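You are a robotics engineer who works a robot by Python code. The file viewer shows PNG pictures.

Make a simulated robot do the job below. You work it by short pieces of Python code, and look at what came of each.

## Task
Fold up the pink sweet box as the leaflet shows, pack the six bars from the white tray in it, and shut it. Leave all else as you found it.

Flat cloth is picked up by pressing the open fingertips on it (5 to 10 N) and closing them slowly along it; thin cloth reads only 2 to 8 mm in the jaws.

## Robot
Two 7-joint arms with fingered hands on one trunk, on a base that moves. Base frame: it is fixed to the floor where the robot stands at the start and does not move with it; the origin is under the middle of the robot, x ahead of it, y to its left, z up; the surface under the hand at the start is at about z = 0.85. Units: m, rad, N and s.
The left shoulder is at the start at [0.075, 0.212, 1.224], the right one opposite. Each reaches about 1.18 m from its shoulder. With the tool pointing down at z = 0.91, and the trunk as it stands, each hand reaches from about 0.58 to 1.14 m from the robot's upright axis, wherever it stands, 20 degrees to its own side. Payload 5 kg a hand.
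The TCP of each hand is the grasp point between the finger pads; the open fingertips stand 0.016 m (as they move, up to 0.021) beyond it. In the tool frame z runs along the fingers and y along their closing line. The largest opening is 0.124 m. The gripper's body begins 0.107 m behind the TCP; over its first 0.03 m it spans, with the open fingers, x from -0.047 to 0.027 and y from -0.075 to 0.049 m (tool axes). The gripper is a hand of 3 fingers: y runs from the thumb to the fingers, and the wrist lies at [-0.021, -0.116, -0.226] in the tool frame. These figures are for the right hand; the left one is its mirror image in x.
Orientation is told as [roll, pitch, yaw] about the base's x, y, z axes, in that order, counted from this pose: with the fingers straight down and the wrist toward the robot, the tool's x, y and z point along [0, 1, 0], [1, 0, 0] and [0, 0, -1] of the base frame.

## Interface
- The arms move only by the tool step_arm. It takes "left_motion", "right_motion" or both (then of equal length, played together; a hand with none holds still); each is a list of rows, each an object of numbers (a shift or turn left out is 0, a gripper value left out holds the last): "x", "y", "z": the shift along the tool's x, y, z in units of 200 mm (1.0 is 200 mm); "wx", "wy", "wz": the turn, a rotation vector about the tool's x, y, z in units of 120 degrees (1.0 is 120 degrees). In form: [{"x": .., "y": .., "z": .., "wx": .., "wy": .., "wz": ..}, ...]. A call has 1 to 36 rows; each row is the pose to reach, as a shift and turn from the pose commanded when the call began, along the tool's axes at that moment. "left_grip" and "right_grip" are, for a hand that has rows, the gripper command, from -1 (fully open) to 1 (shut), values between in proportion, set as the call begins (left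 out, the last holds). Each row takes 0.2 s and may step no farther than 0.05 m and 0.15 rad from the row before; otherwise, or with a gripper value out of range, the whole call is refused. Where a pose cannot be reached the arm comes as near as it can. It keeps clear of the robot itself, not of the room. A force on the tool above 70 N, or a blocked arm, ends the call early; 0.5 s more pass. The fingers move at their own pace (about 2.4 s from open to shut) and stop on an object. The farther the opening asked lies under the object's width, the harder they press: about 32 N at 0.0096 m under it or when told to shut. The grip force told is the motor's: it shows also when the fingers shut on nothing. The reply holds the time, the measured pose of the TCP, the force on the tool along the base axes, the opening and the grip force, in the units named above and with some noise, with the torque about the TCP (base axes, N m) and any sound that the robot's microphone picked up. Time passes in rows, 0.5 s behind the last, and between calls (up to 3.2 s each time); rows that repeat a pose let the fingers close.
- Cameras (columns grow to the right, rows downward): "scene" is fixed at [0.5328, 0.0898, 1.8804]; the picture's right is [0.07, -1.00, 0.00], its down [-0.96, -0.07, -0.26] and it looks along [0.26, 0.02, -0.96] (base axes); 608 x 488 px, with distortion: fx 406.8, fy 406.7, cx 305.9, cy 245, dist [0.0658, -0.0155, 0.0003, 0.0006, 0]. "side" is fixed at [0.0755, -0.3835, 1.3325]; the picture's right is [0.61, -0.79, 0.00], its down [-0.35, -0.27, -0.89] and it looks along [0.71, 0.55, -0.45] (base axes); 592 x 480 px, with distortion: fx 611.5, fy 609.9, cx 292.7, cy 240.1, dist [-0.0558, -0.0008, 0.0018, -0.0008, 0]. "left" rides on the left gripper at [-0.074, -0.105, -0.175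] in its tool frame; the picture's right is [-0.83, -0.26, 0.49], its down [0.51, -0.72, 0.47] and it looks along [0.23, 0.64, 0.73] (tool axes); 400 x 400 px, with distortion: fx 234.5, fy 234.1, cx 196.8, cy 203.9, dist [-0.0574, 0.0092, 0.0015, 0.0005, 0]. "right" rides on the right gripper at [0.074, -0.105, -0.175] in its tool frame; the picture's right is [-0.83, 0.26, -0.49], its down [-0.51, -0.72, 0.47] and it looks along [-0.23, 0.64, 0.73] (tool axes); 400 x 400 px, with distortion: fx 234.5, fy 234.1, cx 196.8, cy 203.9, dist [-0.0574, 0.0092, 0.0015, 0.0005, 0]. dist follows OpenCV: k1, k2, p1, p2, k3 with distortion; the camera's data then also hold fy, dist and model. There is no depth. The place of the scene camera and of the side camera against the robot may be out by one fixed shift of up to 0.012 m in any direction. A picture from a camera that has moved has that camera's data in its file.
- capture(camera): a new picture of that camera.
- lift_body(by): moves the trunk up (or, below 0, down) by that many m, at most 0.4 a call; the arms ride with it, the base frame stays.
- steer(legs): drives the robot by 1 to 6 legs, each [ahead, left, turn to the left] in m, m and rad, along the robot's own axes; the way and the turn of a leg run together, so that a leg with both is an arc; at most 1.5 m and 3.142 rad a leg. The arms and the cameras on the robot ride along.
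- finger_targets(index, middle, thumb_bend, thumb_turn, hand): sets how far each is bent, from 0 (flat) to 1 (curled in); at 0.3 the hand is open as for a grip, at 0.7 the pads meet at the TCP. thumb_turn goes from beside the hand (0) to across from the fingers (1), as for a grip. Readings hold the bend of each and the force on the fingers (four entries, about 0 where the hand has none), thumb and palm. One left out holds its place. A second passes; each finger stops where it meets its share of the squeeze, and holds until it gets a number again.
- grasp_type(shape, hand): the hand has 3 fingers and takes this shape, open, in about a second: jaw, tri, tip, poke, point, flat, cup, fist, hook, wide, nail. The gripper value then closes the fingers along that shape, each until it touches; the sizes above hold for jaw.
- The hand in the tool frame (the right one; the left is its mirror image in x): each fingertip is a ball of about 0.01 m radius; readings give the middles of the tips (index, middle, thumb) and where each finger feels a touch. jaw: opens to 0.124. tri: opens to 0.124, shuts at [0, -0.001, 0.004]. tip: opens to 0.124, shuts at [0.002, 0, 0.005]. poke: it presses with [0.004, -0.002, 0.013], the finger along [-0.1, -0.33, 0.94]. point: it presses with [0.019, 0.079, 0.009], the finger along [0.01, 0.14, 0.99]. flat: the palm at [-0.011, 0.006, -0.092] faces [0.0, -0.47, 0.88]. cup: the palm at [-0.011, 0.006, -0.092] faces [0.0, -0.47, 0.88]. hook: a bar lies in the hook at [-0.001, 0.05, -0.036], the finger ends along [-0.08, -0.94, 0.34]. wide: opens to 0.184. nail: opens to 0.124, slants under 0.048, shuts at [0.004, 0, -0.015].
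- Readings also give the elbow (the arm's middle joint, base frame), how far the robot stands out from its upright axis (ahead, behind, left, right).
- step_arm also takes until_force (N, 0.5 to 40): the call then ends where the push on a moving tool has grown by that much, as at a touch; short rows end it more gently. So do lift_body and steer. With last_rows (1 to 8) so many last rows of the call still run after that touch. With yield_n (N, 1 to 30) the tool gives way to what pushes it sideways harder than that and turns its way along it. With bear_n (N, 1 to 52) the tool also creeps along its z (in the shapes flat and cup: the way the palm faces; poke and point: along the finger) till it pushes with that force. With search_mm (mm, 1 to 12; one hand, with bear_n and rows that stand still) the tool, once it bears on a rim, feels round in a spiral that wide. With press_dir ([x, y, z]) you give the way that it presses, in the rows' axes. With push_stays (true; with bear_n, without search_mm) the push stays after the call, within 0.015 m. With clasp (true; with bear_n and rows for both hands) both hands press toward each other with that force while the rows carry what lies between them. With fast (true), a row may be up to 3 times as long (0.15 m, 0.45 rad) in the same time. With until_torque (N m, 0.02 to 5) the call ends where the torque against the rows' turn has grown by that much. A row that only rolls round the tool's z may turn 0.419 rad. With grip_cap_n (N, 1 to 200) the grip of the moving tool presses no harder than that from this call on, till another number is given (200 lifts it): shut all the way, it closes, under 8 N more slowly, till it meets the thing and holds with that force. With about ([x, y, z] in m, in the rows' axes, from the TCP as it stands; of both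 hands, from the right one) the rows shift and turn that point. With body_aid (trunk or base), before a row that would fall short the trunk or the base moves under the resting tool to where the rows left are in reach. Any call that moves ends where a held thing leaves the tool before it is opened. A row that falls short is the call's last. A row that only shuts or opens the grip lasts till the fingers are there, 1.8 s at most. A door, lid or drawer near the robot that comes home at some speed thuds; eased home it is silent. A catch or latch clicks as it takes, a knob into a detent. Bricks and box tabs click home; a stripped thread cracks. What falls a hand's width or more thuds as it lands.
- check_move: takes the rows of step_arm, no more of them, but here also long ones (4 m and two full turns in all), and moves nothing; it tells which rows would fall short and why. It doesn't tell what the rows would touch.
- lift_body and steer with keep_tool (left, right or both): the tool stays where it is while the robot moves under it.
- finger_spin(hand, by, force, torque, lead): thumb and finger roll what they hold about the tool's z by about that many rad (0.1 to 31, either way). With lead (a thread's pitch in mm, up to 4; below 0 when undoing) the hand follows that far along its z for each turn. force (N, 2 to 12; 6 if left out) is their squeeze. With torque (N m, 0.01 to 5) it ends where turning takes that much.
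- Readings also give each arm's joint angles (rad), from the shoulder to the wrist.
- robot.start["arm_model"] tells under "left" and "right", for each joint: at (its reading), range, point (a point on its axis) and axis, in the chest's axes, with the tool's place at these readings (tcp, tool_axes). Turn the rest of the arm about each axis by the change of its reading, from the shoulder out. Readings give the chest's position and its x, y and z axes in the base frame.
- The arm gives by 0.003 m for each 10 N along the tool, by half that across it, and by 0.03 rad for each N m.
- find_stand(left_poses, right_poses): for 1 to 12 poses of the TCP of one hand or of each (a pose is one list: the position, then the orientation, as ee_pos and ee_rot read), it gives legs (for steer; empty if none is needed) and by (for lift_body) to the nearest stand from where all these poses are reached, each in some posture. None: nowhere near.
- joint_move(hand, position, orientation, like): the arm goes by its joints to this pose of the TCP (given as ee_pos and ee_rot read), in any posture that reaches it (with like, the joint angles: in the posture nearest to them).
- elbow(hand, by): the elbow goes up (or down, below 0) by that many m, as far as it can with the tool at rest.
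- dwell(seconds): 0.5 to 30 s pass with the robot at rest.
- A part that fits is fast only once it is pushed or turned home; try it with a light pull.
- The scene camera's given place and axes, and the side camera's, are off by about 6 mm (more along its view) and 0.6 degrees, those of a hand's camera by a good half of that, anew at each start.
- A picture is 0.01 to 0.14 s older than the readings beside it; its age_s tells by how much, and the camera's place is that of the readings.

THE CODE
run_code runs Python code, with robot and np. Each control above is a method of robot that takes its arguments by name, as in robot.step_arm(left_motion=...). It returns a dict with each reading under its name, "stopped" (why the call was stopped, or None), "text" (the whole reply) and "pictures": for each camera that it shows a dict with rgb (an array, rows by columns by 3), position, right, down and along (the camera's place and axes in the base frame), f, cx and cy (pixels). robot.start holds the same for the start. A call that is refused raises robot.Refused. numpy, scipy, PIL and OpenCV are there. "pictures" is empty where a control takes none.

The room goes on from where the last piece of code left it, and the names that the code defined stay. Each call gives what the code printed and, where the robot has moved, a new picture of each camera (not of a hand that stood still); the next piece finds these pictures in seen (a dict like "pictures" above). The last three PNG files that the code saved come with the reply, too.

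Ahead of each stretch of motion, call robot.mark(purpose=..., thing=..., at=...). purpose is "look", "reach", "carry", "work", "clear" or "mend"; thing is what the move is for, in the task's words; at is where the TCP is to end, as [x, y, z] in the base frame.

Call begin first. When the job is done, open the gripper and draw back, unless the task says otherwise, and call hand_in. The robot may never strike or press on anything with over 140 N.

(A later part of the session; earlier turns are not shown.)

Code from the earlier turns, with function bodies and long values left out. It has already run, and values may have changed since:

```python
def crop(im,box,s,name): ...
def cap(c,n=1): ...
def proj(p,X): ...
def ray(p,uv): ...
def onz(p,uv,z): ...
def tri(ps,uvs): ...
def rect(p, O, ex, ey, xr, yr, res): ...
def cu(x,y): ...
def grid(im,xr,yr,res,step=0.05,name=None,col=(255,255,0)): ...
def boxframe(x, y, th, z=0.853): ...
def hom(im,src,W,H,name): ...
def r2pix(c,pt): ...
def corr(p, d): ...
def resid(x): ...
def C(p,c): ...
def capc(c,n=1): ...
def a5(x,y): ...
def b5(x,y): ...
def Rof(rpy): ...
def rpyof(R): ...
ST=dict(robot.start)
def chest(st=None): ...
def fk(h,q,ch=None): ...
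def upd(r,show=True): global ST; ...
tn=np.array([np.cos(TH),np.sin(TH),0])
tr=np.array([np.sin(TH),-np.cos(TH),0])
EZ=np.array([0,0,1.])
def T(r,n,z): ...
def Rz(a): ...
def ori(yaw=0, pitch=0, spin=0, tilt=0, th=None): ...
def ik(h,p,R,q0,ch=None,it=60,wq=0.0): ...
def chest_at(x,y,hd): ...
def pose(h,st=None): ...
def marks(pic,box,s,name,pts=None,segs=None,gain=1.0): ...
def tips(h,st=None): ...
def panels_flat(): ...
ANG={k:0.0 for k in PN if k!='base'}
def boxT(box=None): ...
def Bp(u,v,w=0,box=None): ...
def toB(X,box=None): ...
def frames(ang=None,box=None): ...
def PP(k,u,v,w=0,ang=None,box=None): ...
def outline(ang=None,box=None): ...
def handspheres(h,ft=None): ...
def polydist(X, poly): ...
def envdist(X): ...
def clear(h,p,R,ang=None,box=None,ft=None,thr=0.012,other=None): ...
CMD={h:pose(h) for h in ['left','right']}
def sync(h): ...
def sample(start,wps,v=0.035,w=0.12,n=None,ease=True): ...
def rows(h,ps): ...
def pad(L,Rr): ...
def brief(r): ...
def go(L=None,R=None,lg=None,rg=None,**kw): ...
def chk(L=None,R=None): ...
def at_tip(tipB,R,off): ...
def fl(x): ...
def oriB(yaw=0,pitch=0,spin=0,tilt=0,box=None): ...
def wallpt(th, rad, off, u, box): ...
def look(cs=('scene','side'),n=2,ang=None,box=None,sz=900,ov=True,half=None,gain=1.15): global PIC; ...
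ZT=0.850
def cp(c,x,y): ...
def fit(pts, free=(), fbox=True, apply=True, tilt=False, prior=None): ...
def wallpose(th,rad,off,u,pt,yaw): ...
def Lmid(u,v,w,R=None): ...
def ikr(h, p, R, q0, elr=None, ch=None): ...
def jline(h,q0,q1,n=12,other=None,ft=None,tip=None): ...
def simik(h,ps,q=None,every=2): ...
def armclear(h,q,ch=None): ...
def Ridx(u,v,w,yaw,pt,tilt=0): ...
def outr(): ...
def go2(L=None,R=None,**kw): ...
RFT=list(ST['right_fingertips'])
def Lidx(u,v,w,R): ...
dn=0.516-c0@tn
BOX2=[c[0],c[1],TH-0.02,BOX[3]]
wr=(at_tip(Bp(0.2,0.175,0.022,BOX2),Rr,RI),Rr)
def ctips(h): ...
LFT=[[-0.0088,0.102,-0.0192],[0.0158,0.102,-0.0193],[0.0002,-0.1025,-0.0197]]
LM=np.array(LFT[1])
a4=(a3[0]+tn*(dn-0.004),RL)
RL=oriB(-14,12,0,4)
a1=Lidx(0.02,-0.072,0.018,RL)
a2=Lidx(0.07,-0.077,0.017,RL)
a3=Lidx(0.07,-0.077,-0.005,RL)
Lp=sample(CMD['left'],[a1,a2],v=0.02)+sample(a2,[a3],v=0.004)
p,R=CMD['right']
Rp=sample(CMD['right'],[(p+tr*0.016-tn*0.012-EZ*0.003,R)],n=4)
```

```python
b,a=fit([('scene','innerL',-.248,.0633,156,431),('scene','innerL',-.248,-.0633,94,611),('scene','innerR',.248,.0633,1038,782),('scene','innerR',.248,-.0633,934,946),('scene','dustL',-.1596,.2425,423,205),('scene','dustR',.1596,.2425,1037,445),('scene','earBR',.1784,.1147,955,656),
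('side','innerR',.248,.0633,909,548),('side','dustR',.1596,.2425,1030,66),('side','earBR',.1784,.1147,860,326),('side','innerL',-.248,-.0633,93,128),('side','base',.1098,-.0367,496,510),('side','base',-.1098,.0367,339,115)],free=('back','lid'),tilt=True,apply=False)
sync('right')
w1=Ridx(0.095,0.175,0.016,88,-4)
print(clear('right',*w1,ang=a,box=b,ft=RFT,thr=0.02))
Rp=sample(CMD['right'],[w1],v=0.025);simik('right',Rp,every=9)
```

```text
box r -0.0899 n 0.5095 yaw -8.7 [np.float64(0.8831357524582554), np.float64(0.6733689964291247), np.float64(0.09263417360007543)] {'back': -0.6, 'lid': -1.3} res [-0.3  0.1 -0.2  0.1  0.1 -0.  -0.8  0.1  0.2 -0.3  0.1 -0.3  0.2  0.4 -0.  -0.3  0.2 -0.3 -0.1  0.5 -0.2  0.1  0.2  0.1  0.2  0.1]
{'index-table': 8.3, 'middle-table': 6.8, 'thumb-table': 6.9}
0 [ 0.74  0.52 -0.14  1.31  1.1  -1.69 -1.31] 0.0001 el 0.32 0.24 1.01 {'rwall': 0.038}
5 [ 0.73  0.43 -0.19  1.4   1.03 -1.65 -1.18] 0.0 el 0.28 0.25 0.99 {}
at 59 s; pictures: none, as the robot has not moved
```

```python
robot.mark(purpose='reach',thing='back wall of the box',at=fl(w1[0]))
r=go(None,Rp)
rr=tips('left')[1]@tr
def Lt(d,h): return at_tip(T(rr,0.4747-d,ZT+h),RL,LM),RL
WL=[Lt(0.018,0.004),Lt(0.008,0.009),Lt(0,0.0115),Lt(-0.012,0.012),Lt(-0.037,0.012)]
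robot.mark(purpose='work',thing='box floor, held down',at=fl(WL[-1][0]))
r=go2(sample(CMD['left'],WL,v=0.007))
ANG['back']=25
look(('side','left','scene'),sz=1100,ov=False)
```

```text
t 60.5 stopped: None
  * left_touch: [-, [0.0214, 0.1057, -0.0079], -]
  * right joints allow a turn about the tool's z of: [2.618, -2.269]
  left tipsB [[72, -79, -6], [48, -73, -4], [10, -269, -49]] F [-1.5, -0.1, 3.4] ff [0.0, 3.5, 0.1, 0.0, 0.0, 0.0] op 0.1841 err [-0.8 -0.8 -1.6] elbow rnz -0.48 -0.07 0.90
  right tipsB [[94, 175, 14], [79, 206, 13], [307, 181, 14]] F [0.7, 0.1, -0.2] ff [0.0, 0.0, 0.0, 0.0, 0.0, 0.0] op 0.1973 err [ 0.6  0.3 -1.3] elbow rnz 0.28 0.25 0.99
t 63.3 stopped: None
  * left_touch: [[-0.0134, 0.1068, -0.011], [0.0099, 0.1105, -0.0113], -]
  * left joints allow a turn about the tool's z of: [5.236, -0.524]
  left tipsB [[63, -14, 16], [39, -4, 21], [2, -202, -33]] F [0.0, -0.6, 12.5] ff [3.3, 8.5, 0.1, 0.0, 0.1, 0.0] op 0.1838 err [ 0.1 -1.6  4.7] elbow rnz -0.47 -0.02 0.90
  right tipsB [[94, 174, 13], [79, 206, 11], [307, 181, 12]] F [1.0, -0.2, -1.9] ff [0.1, 0.0, 0.0, 0.0, 0.0, 1.9] op 0.1973 err [ 0.2  0.5 -2.8] elbow rnz 0.28 0.25 1.00
side crop (103, 183, 526, 480) scale 2.6
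left crop (0, 0, 400, 400) scale 2.8
scene crop (208, 203, 465, 466) scale 4.2
at 63 s; pictures: scene, right, left, side, a.png, b.png, c.png
```

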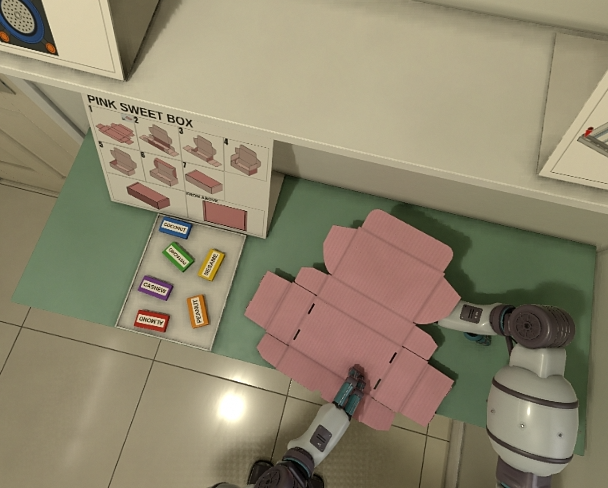

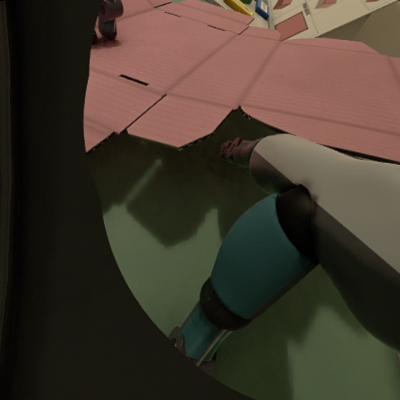

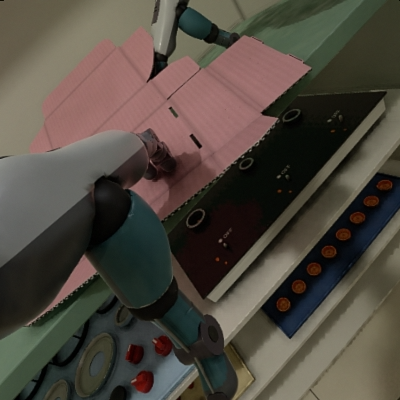

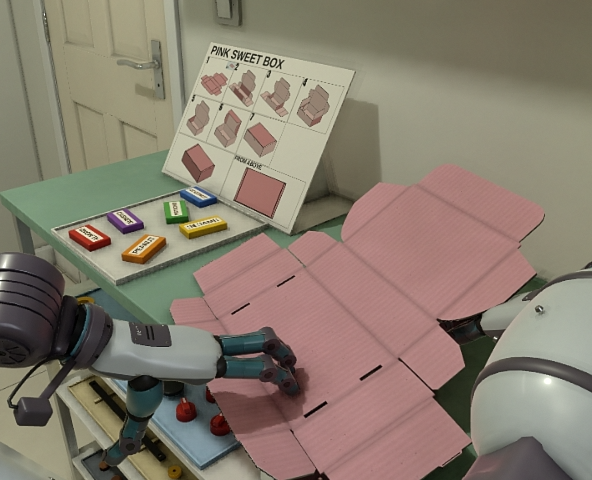

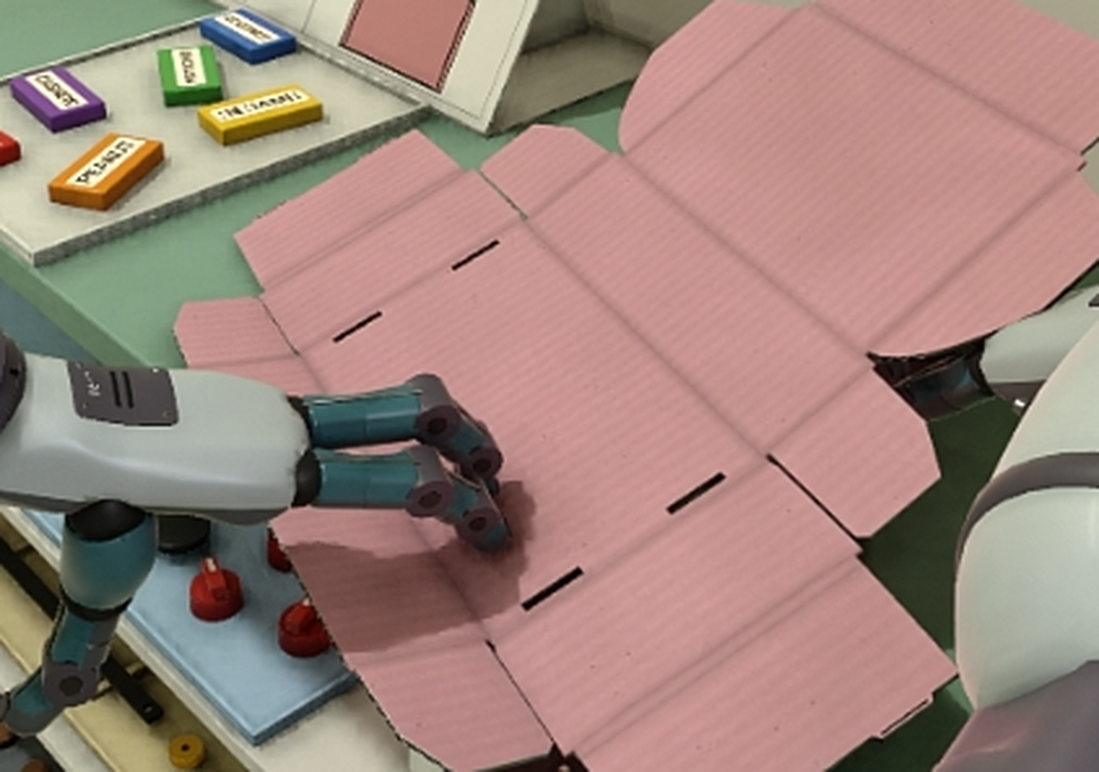

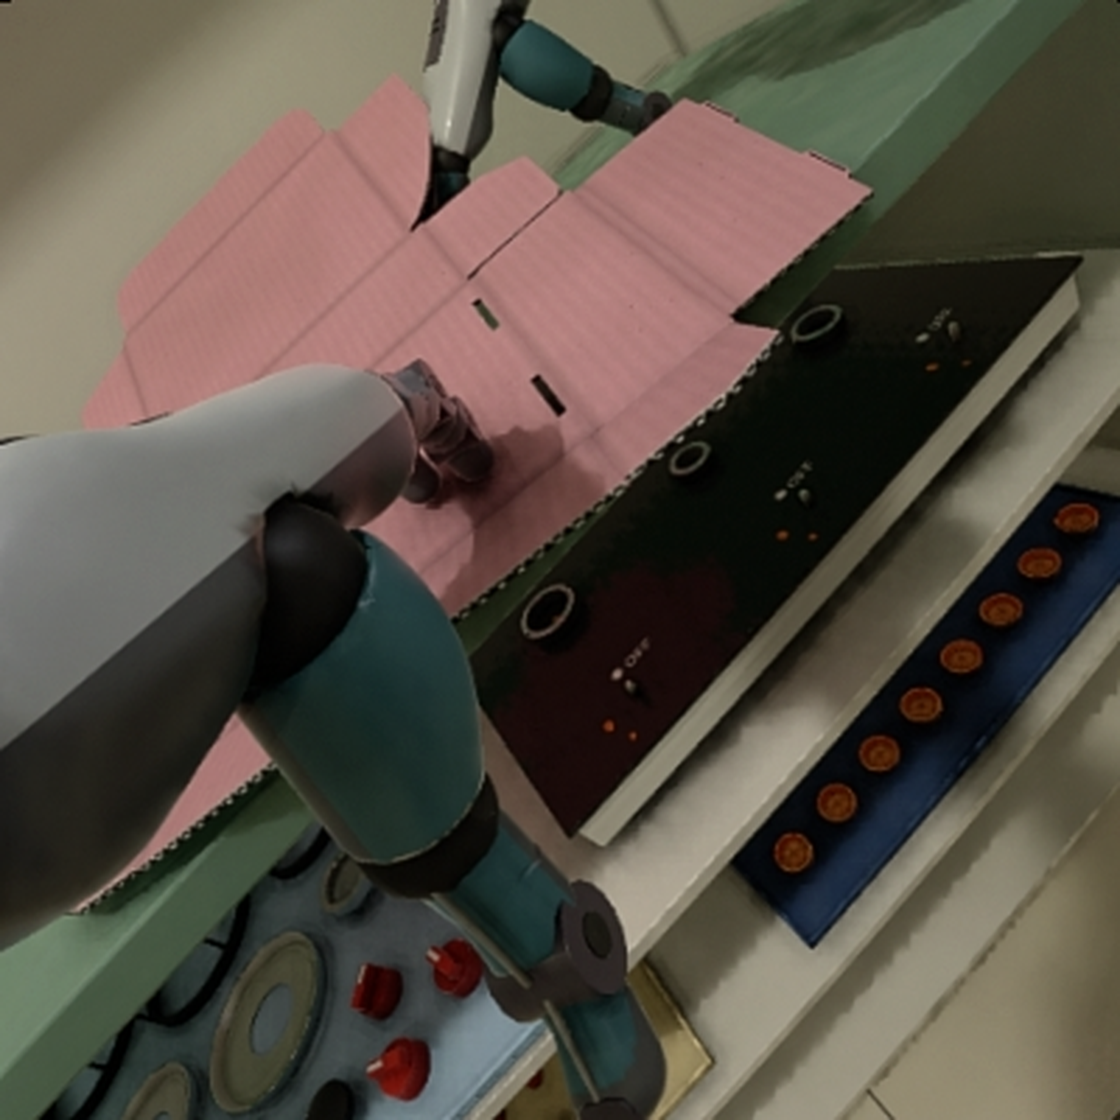

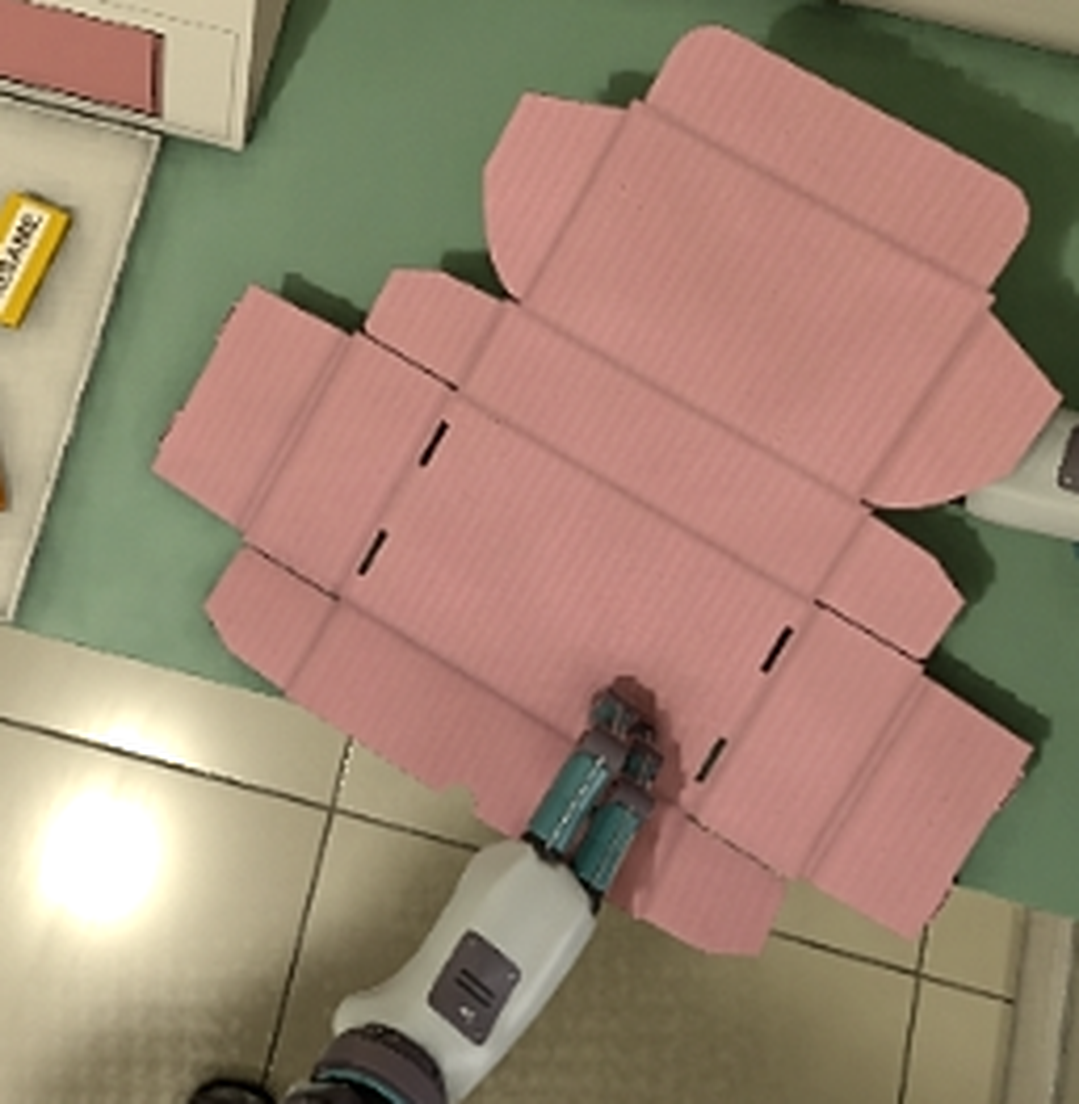

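```python
ANG['back']=0
b,a=fit([('scene','innerL',-.248,.0633,253,284),('scene','innerL',-.248,-.0633,152,467),('scene','innerR',.248,.0633,1033,747),('scene','innerR',.248,-.0633,914,939),('scene','dustL',-.1596,.2425,526,93),('scene','dustR',.1596,.2425,1063,398),('scene','earBR',.1784,.1147,965,600),('scene','earFL',-.1784,-.1147,204,606),('scene','lid',.1053,.2683,995,295),
('side','innerR',.248,.0633,957,677),('side','earBR',.1784,.1147,940,473),('side','innerL',-.248,-.0633,234,236),('side','innerL',-.248,.0633,416,129),('side','base',.1098,-.0367,552,589),('side','base',-.1098,.0367,475,255),('side','lid',.1053,.2683,1085,164),('side','earFL',-.1784,-.1147,174,327)],free=('back','lid','dustR','front'),tilt=True,apply=False)
print(toB(tips('left'),b),toB(tips('right'),b))
for u,v in [(-.248,-.0633),(-.117,-.07),(0.04,-.07),(.117,-.07),(.248,-.0633),(0.117,0.07),(-.117,.07)]:
    X=Bp(u,v,0,b);print(u,v,'n %.3f r %.3f h %.3f'%(X@tn,X@tr,X[2]-ZT))
```

```text
box r -0.0824 n 0.5647 yaw -16.9 [np.float64(0.8769220678773961), np.float64(0.36350461785021076), np.float64(0.0031394988697783957)] {'back': 11.3, 'lid': -2.6, 'dustR': 14.2, 'front': 12.2} res [-0.5 -0.  -0.4  0.4 -0.3  0.  -0.5  0.3 -0.2 -0.2 -0.1 -0.2 -0.3  0.9  0.4  0.3 -0.4  0.5  0.7 -1.1 -0.5  0.6 -0.1 -0.4 -0.3  0.   0.   0.3  0.2  0.5  0.6
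 -0.1  4.4 -0.3]
[[ 0.0699 -0.0465  0.0088]
 [ 0.0449 -0.0392  0.0115]
 [ 0.0357 -0.2468  0.0325]] [[ 0.0741  0.13   -0.062 ]
 [ 0.0546  0.1568 -0.0739]
 [ 0.2834  0.1643 -0.0749]]
-0.248 -0.0633 n 0.580 r -0.337 h 0.005
-0.117 -0.07 n 0.536 r -0.213 h 0.002
0.04 -0.07 n 0.491 r -0.063 h 0.002
0.117 -0.07 n 0.468 r 0.011 h 0.002
0.248 -0.0633 n 0.436 r 0.138 h 0.004
0.117 0.07 n 0.593 r 0.049 h 0.051
-0.117 0.07 n 0.661 r -0.175 h 0.052
at 63 s; pictures: none, as the robot has not moved
```

```python
f0=Bp(0,-0.0697,0,b);ev_=np.array([np.cos(b[2]),np.sin(b[2]),0]);c=f0+ev_*0.0697
BOX=[c[0],c[1],b[2],0.8523];ANG.update(back=40,dustR=15,front=25)
sync('left');p,R=CMD['left'];R=RL
def Lm(u,v,w,R): return at_tip(Bp(u,v,w),R,LM),R
print(toB(tips('left')),toB(tips('right')))
WL=[(p+EZ*0.012,R),Lm(0.04,-0.022,0.042,R),Lm(0.04,-0.015,0.03,R),Lm(0.04,-0.015,0.0115,R)]
Lp=sample(CMD['left'],WL[:3],v=0.012,ease=False)+sample(WL[2],WL[3:],v=0.005)
robot.mark(purpose='work',thing='box floor, held down',at=fl(WL[-1][0]))
r=go2(Lp)
def down(h): return fl(CMD[h][1].T@np.array([0,0,-1.]))
r=go([CMD['left']]*3,bear_n=18,push_stays=True,press_dir=down('left'))
look(('side','left','scene'),sz=1100)
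```

```text
[[ 0.0699 -0.0512  0.0161]
 [ 0.0449 -0.0452  0.0213]
 [ 0.0357 -0.2468 -0.0328]] [[0.074  0.1391 0.0127]
 [0.0545 0.1683 0.0112]
 [0.2833 0.1758 0.0122]]
t 66.0 stopped: None
  * left_touch: [[-0.0088, 0.1024, -0.0123], [0.0097, 0.1124, -0.0105], -]
  * right_touch: [[0.0243, 0.0608, -0.0816], [-0.013, 0.0598, -0.0986], -]
  * left joints allow a turn about the tool's z of: [4.887, -0.524]
  left tipsB [[61, -18, 14], [39, -11, 18], [32, -216, -32]] F [-4.3, 4.0, 17.0] ff [1.1, 16.8, 0.0, 0.0, 0.0, 0.0] op 0.1841 err [0.3 0.1 1.6] elbow rnz -0.46 0.01 0.89
  right tipsB [[73, 141, 14], [55, 170, 11], [284, 176, 13]] F [0.6, -2.4, -3.2] ff [1.7, 2.6, 0.1, 0.0, 0.0, 0.0] op 0.198 err [ 0.6  0.  -2.6] elbow rnz 0.28 0.25 0.99
t 67.2 stopped: None
  * left_mean force: [-1.13, 2.43, 18.39]
  * left_touch: [[-0.0091, 0.1001, -0.0113], [0.0103, 0.1099, -0.01], -]
  * right_mean force: [1.78, -2.04, -3.15]
  * right_touch: [[0.025, 0.0617, -0.0814], [-0.0128, 0.06, -0.0972], -]
  * left joints allow a turn about the tool's z of: [4.887, -0.524]
  left tipsB [[61, -19, 14], [37, -12, 18], [31, -215, -32]] F [0.4, 0.9, 19.0] ff [1.8, 17.3, 0.0, 0.1, 0.0, 0.0] op 0.1841 err [0. 0. 0.] elbow rnz -0.46 0.02 0.89
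  right tipsB [[74, 142, 13], [55, 170, 9], [284, 176, 12]] F [0.7, -3.8, -3.2] ff [2.1, 3.4, 0.1, 0.1, 0.0, 0.1] op 0.197 err [ 0.6  0.  -2.9] elbow rnz 0.27 0.24 0.99
side crop (149, 154, 556, 480) scale 2.7
left crop (0, 0, 400, 400) scale 2.8
scene crop (221, 193, 475, 451) scale 4.3
at 67 s; pictures: scene, left, side, a.png, b.png, c.png
```

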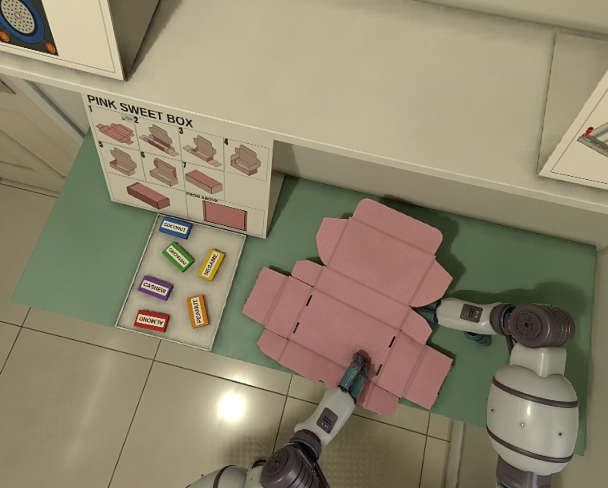

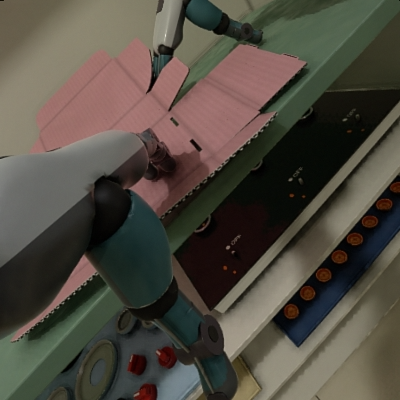

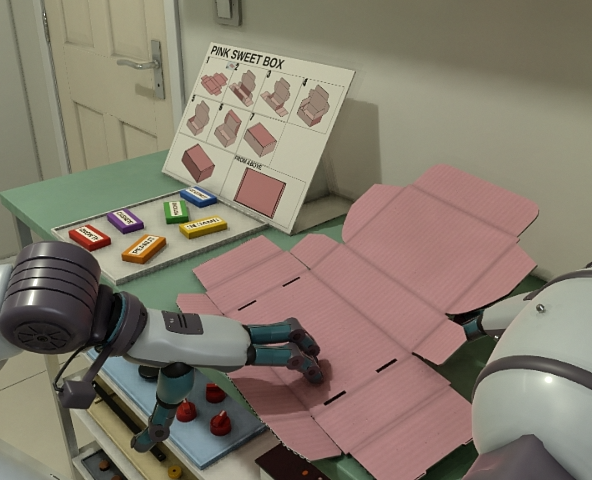

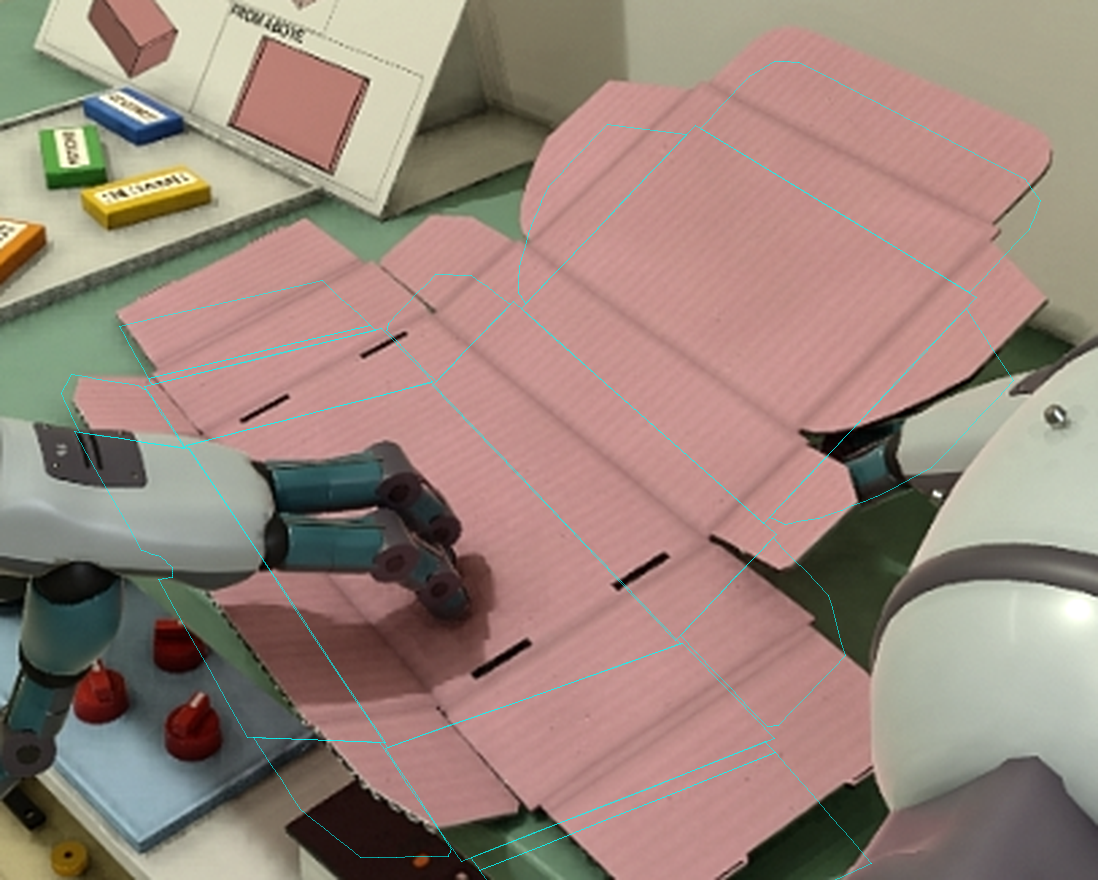

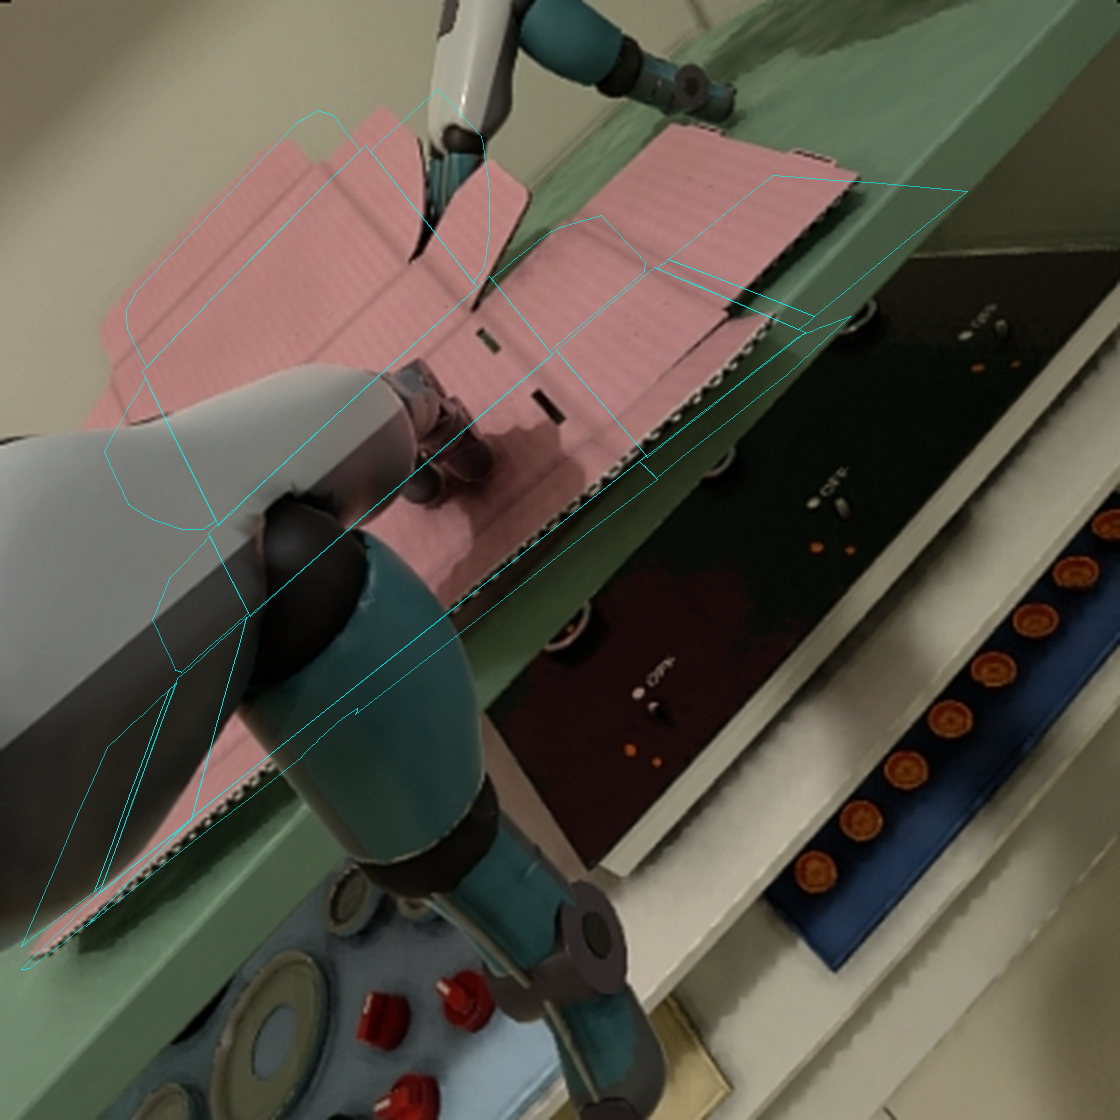

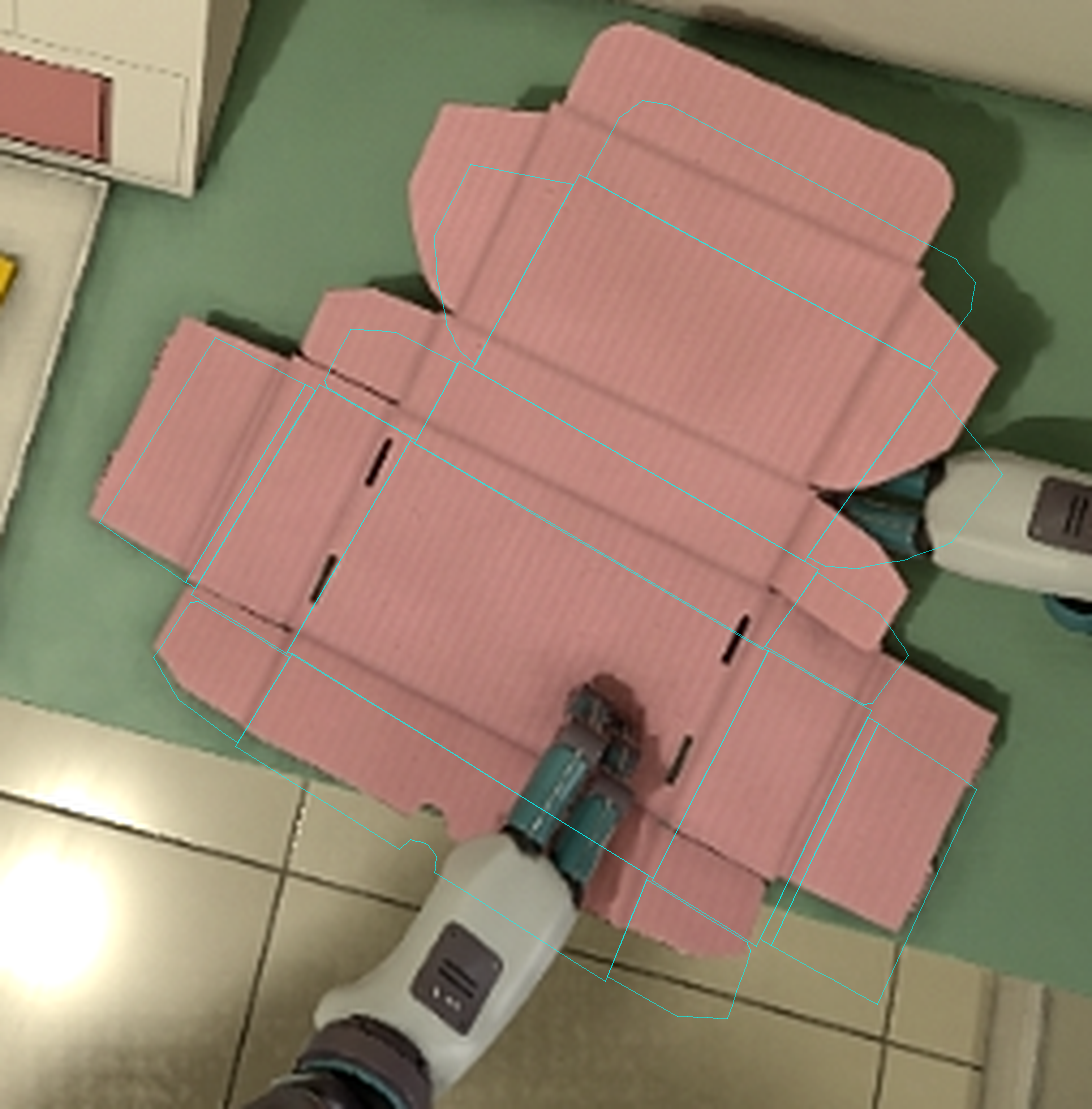

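```python
ANG['back']=20
b,a=fit([('scene','innerL',-.248,.0633,183,318),('scene','innerL',-.248,-.0633,90,515),('scene','innerR',.248,.0633,997,718),('scene','innerR',.248,-.0633,895,931),('scene','dustL',-.1596,.2425,443,102),('scene','dustR',.1596,.2425,997,367),('scene','earBR',.1784,.1147,909,591),('scene','earFL',-.1784,-.1147,154,647),('scene','lid',.1053,.2683,924,270),('scene','base',.1098,.0367,736,640),('scene','earBL',-.1784,.1147,326,293),
('side','innerL',-.248,-.0633,117,317),('side','innerL',-.248,.0633,306,219),('side','base',.1098,-.0367,501,658),('side','base',.1098,.0367,640,571),('side','base',-.1098,.0367,384,345),('side','lid',.1053,.2683,1000,234),('side','dustR',.1596,.2425,1047,300),('side','dustL',-.1596,.2425,609,81),('side','earBR',.1784,.1147,858,503),('side','earFL',-.1784,-.1147,74,403)],free=('back','lid','dustR','front','earBR'),tilt=True,apply=False)
print(toB(tips('left'),b),toB(tips('right'),b))
p,R=pose('right');Fr=frames(a,b)
for t in ST['right_touch'][:2]:
    X=p+R@np.array(t);print([(k,np.round((X-Fr[k][1])@Fr[k][0],3)) for k in ['earBR','dustR']])
print(clear('right',p,R,ang=a,box=b,ft=RFT))
```

```text
box r -0.0878 n 0.5895 yaw -12.5 [np.float64(0.8698667779779866), np.float64(0.24255371502436757), np.float64(0.002740285007222793)] {'back': 15.9, 'lid': 1.5, 'dustR': 15.0, 'front': 11.1, 'earBR': 25.0} res [ 0.2 -0.3 -0.3  0.  -0.7 -0.6 -0.1 -0.5  0.4  0.3  0.2 -0.1  0.   0.2  0.1  1.2 -0.1  0.5 -0.2  0.3 -0.1 -0.4 -0.2 -0.3 -0.4  0.9 -0.3  0.4 -0.  -0.2 -0.3
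 -0.5  0.  -0.4  0.2 -0.2  0.5  0.4  0.1 -0.   0.9 -0.1]
[[ 0.0704 -0.0417  0.0067]
 [ 0.0467 -0.0323  0.0085]
 [ 0.0253 -0.2403  0.0086]] [[ 0.0957  0.1126 -0.0319]
 [ 0.0793  0.1405 -0.0434]
 [ 0.3073  0.13   -0.0369]]
[('earBR', array([ 0.148,  0.125, -0.001])), ('dustR', array([0.147, 0.126, 0.003]))]
[('earBR', array([ 0.145,  0.166, -0.006])), ('dustR', array([ 0.145,  0.166, -0.003]))]
{'index-table': 5.0, 'middle-table': 3.2, 'thumb-table': 4.4, 'index-back': -7.6, 'index-lid': -0.2, 'index-dustR': 0.3, 'middle-dustR': -1.6, 'palm-dustR': -0.3, 'index-earBR': -8.3, 'palm-earBR': 6.6}
at 67 s; pictures: none, as the robot has not moved
```

```python
f0=Bp(0,-0.0697,0,b);ev_=np.array([np.cos(b[2]),np.sin(b[2]),0]);c=f0+ev_*0.0697
BOX=[c[0],c[1],b[2],0.8523];ANG.update(back=45,dustR=10,front=25,earBR=30)
sync('left')
r=go([CMD['left']]*5,bear_n=27,push_stays=True,press_dir=down('left'))
look(('side','left','scene'),sz=1100)
```

```text
t 68.8 stopped: None
  * left_mean force: [2.29, 0.75, 23.26]
  * left_touch: [[-0.0095, 0.1016, -0.0109], [0.0101, 0.109, -0.0098], -]
  * right_mean force: [0.11, -2.21, -4.71]
  * right_touch: [[0.0239, 0.0655, -0.0797], [-0.012, 0.0612, -0.0972], -]
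  * left joints allow a turn about the tool's z of: [5.061, -0.524]
  left tipsB [[71, -43, 14], [48, -36, 17], [27, -236, -36]] F [3.1, 0.2, 24.4] ff [0.3, 22.9, 0.1, 0.1, 0.0, 0.0] op 0.1841 err [0. 0. 0.] elbow rnz -0.46 0.01 0.89
  right tipsB [[96, 114, 12], [79, 144, 8], [307, 133, 12]] F [-0.2, -2.1, -5.8] ff [1.6, 3.6, 0.0, 0.0, 0.0, 0.1] op 0.1969 err [ 0.3 -0.1 -3.4] elbow rnz 0.27 0.25 0.99
side crop (154, 137, 545, 480) scale 2.8
left crop (0, 0, 400, 400) scale 2.8
scene crop (219, 185, 470, 436) scale 4.4
at 69 s; pictures: scene, side, a.png, b.png, c.png
```

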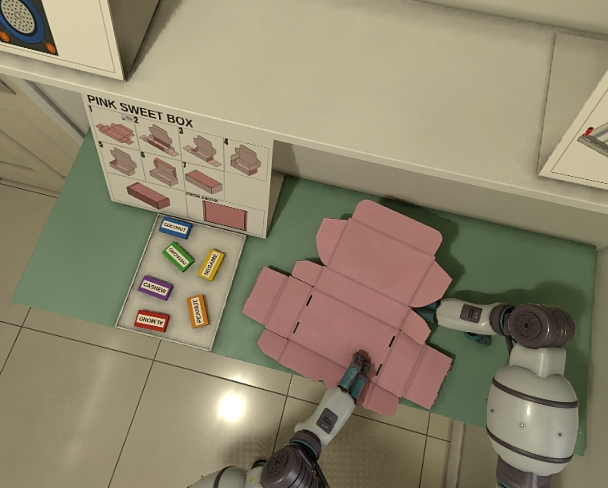

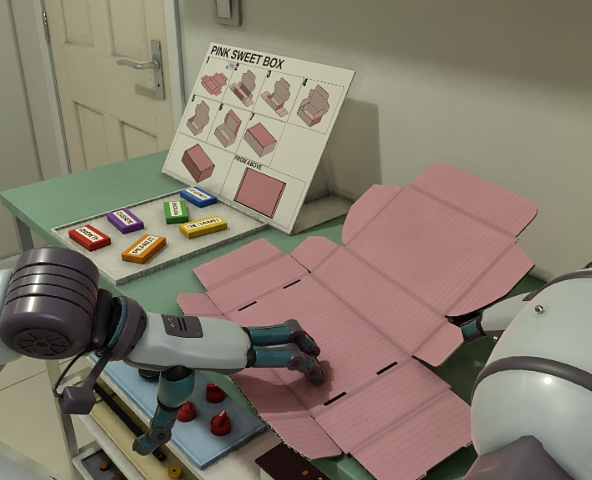

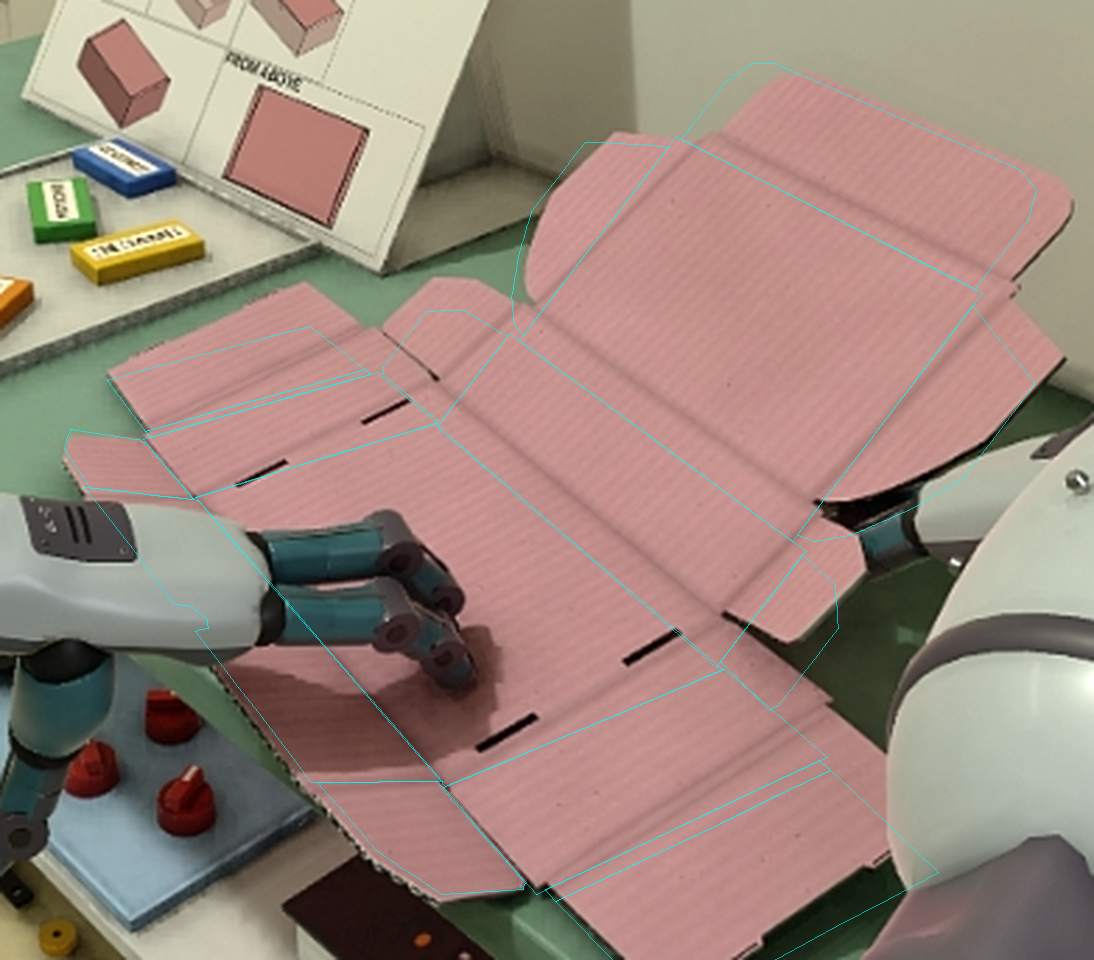

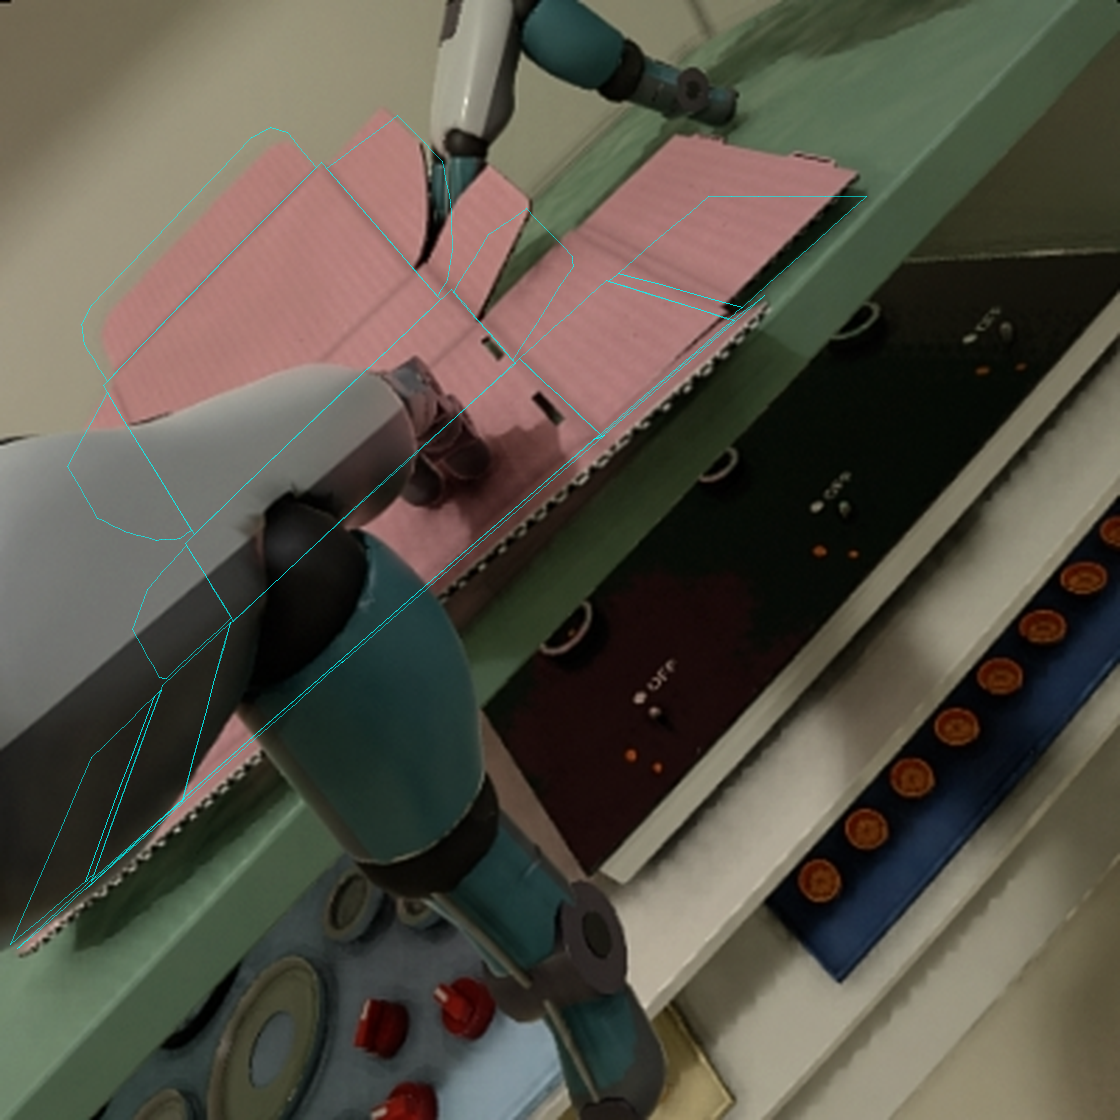

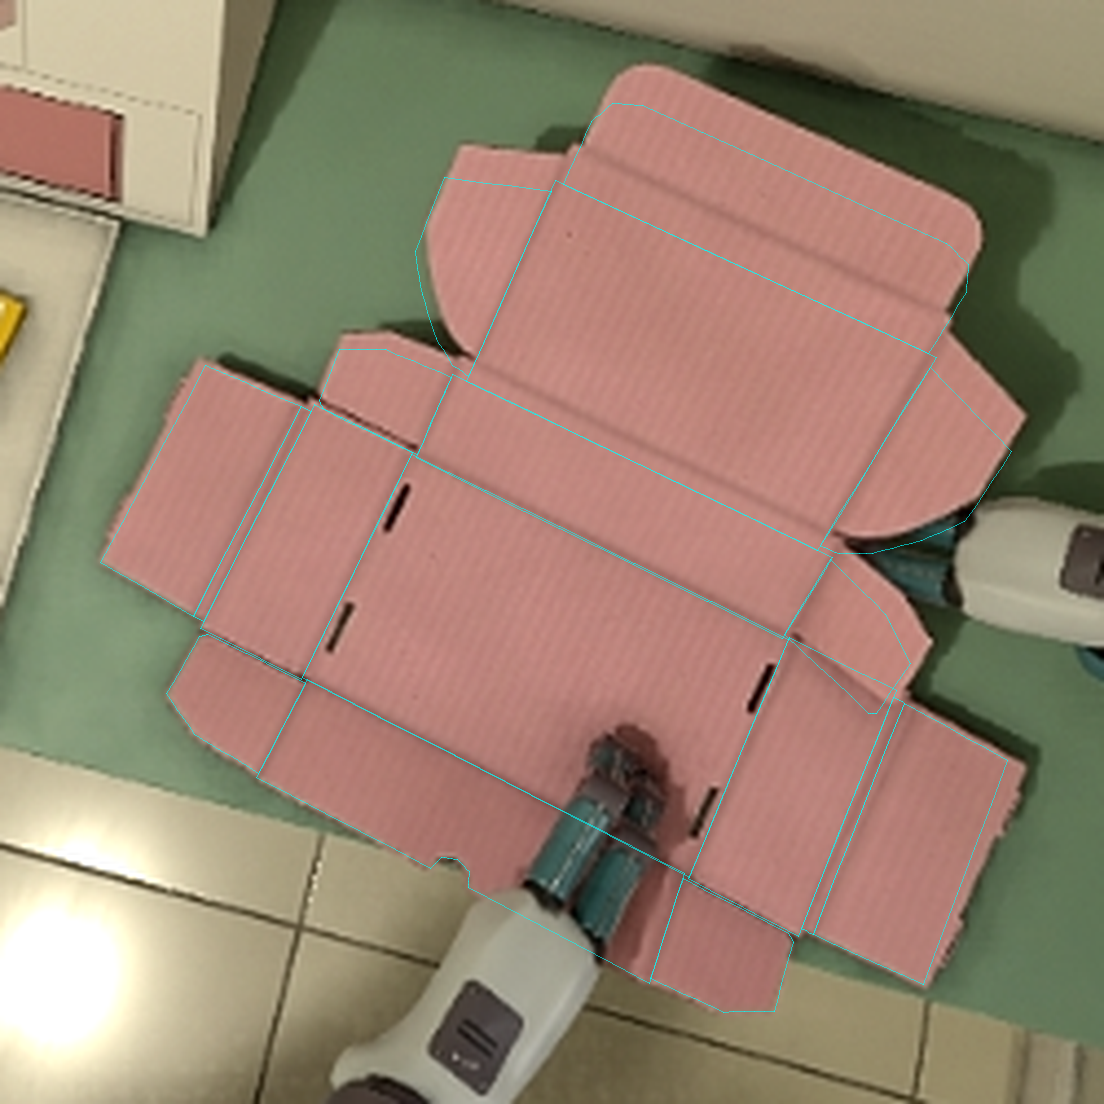

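```python
sync('left')
r=go([CMD['left']]*7,bear_n=35,push_stays=True,press_dir=down('left'))
print(ST['left_fingertips'])
look(('side',),sz=1100)
```

```text
t 70.7 stopped: None
  * left_mean force: [5.06, 0.22, 28.03]
  * left_touch: [[-0.0089, 0.0998, -0.0135], [0.0102, 0.1067, -0.009], -]
  * right_mean force: [0.76, -3.12, -3.77]
  * right_touch: [[0.0235, 0.0905, -0.0534], [-0.0082, 0.0564, -0.0976], -]
  * left joints allow a turn about the tool's z of: [4.887, -0.524]
  left tipsB [[73, -43, 9], [48, -37, 10], [27, -236, -46]] F [5.5, -0.7, 31.5] ff [2.9, 28.1, 0.1, 0.1, 0.1, 0.0] op 0.1841 err [0. 0. 0.] elbow rnz -0.46 0.00 0.89
  right tipsB [[96, 115, 14], [79, 145, 12], [308, 133, 13]] F [1.7, -2.4, -3.3] ff [2.9, 1.8, 0.0, 0.1, 0.0, 0.0] op 0.1969 err [ 0.7 -0.3 -2.4] elbow rnz 0.28 0.25 1.00
[[-0.0091, 0.1018, -0.0201], [0.0164, 0.1036, -0.0188], [0.0006, -0.103, -0.0202]]
side crop (154, 137, 545, 480) scale 2.8
at 71 s; pictures: scene, left, side, a.png
```

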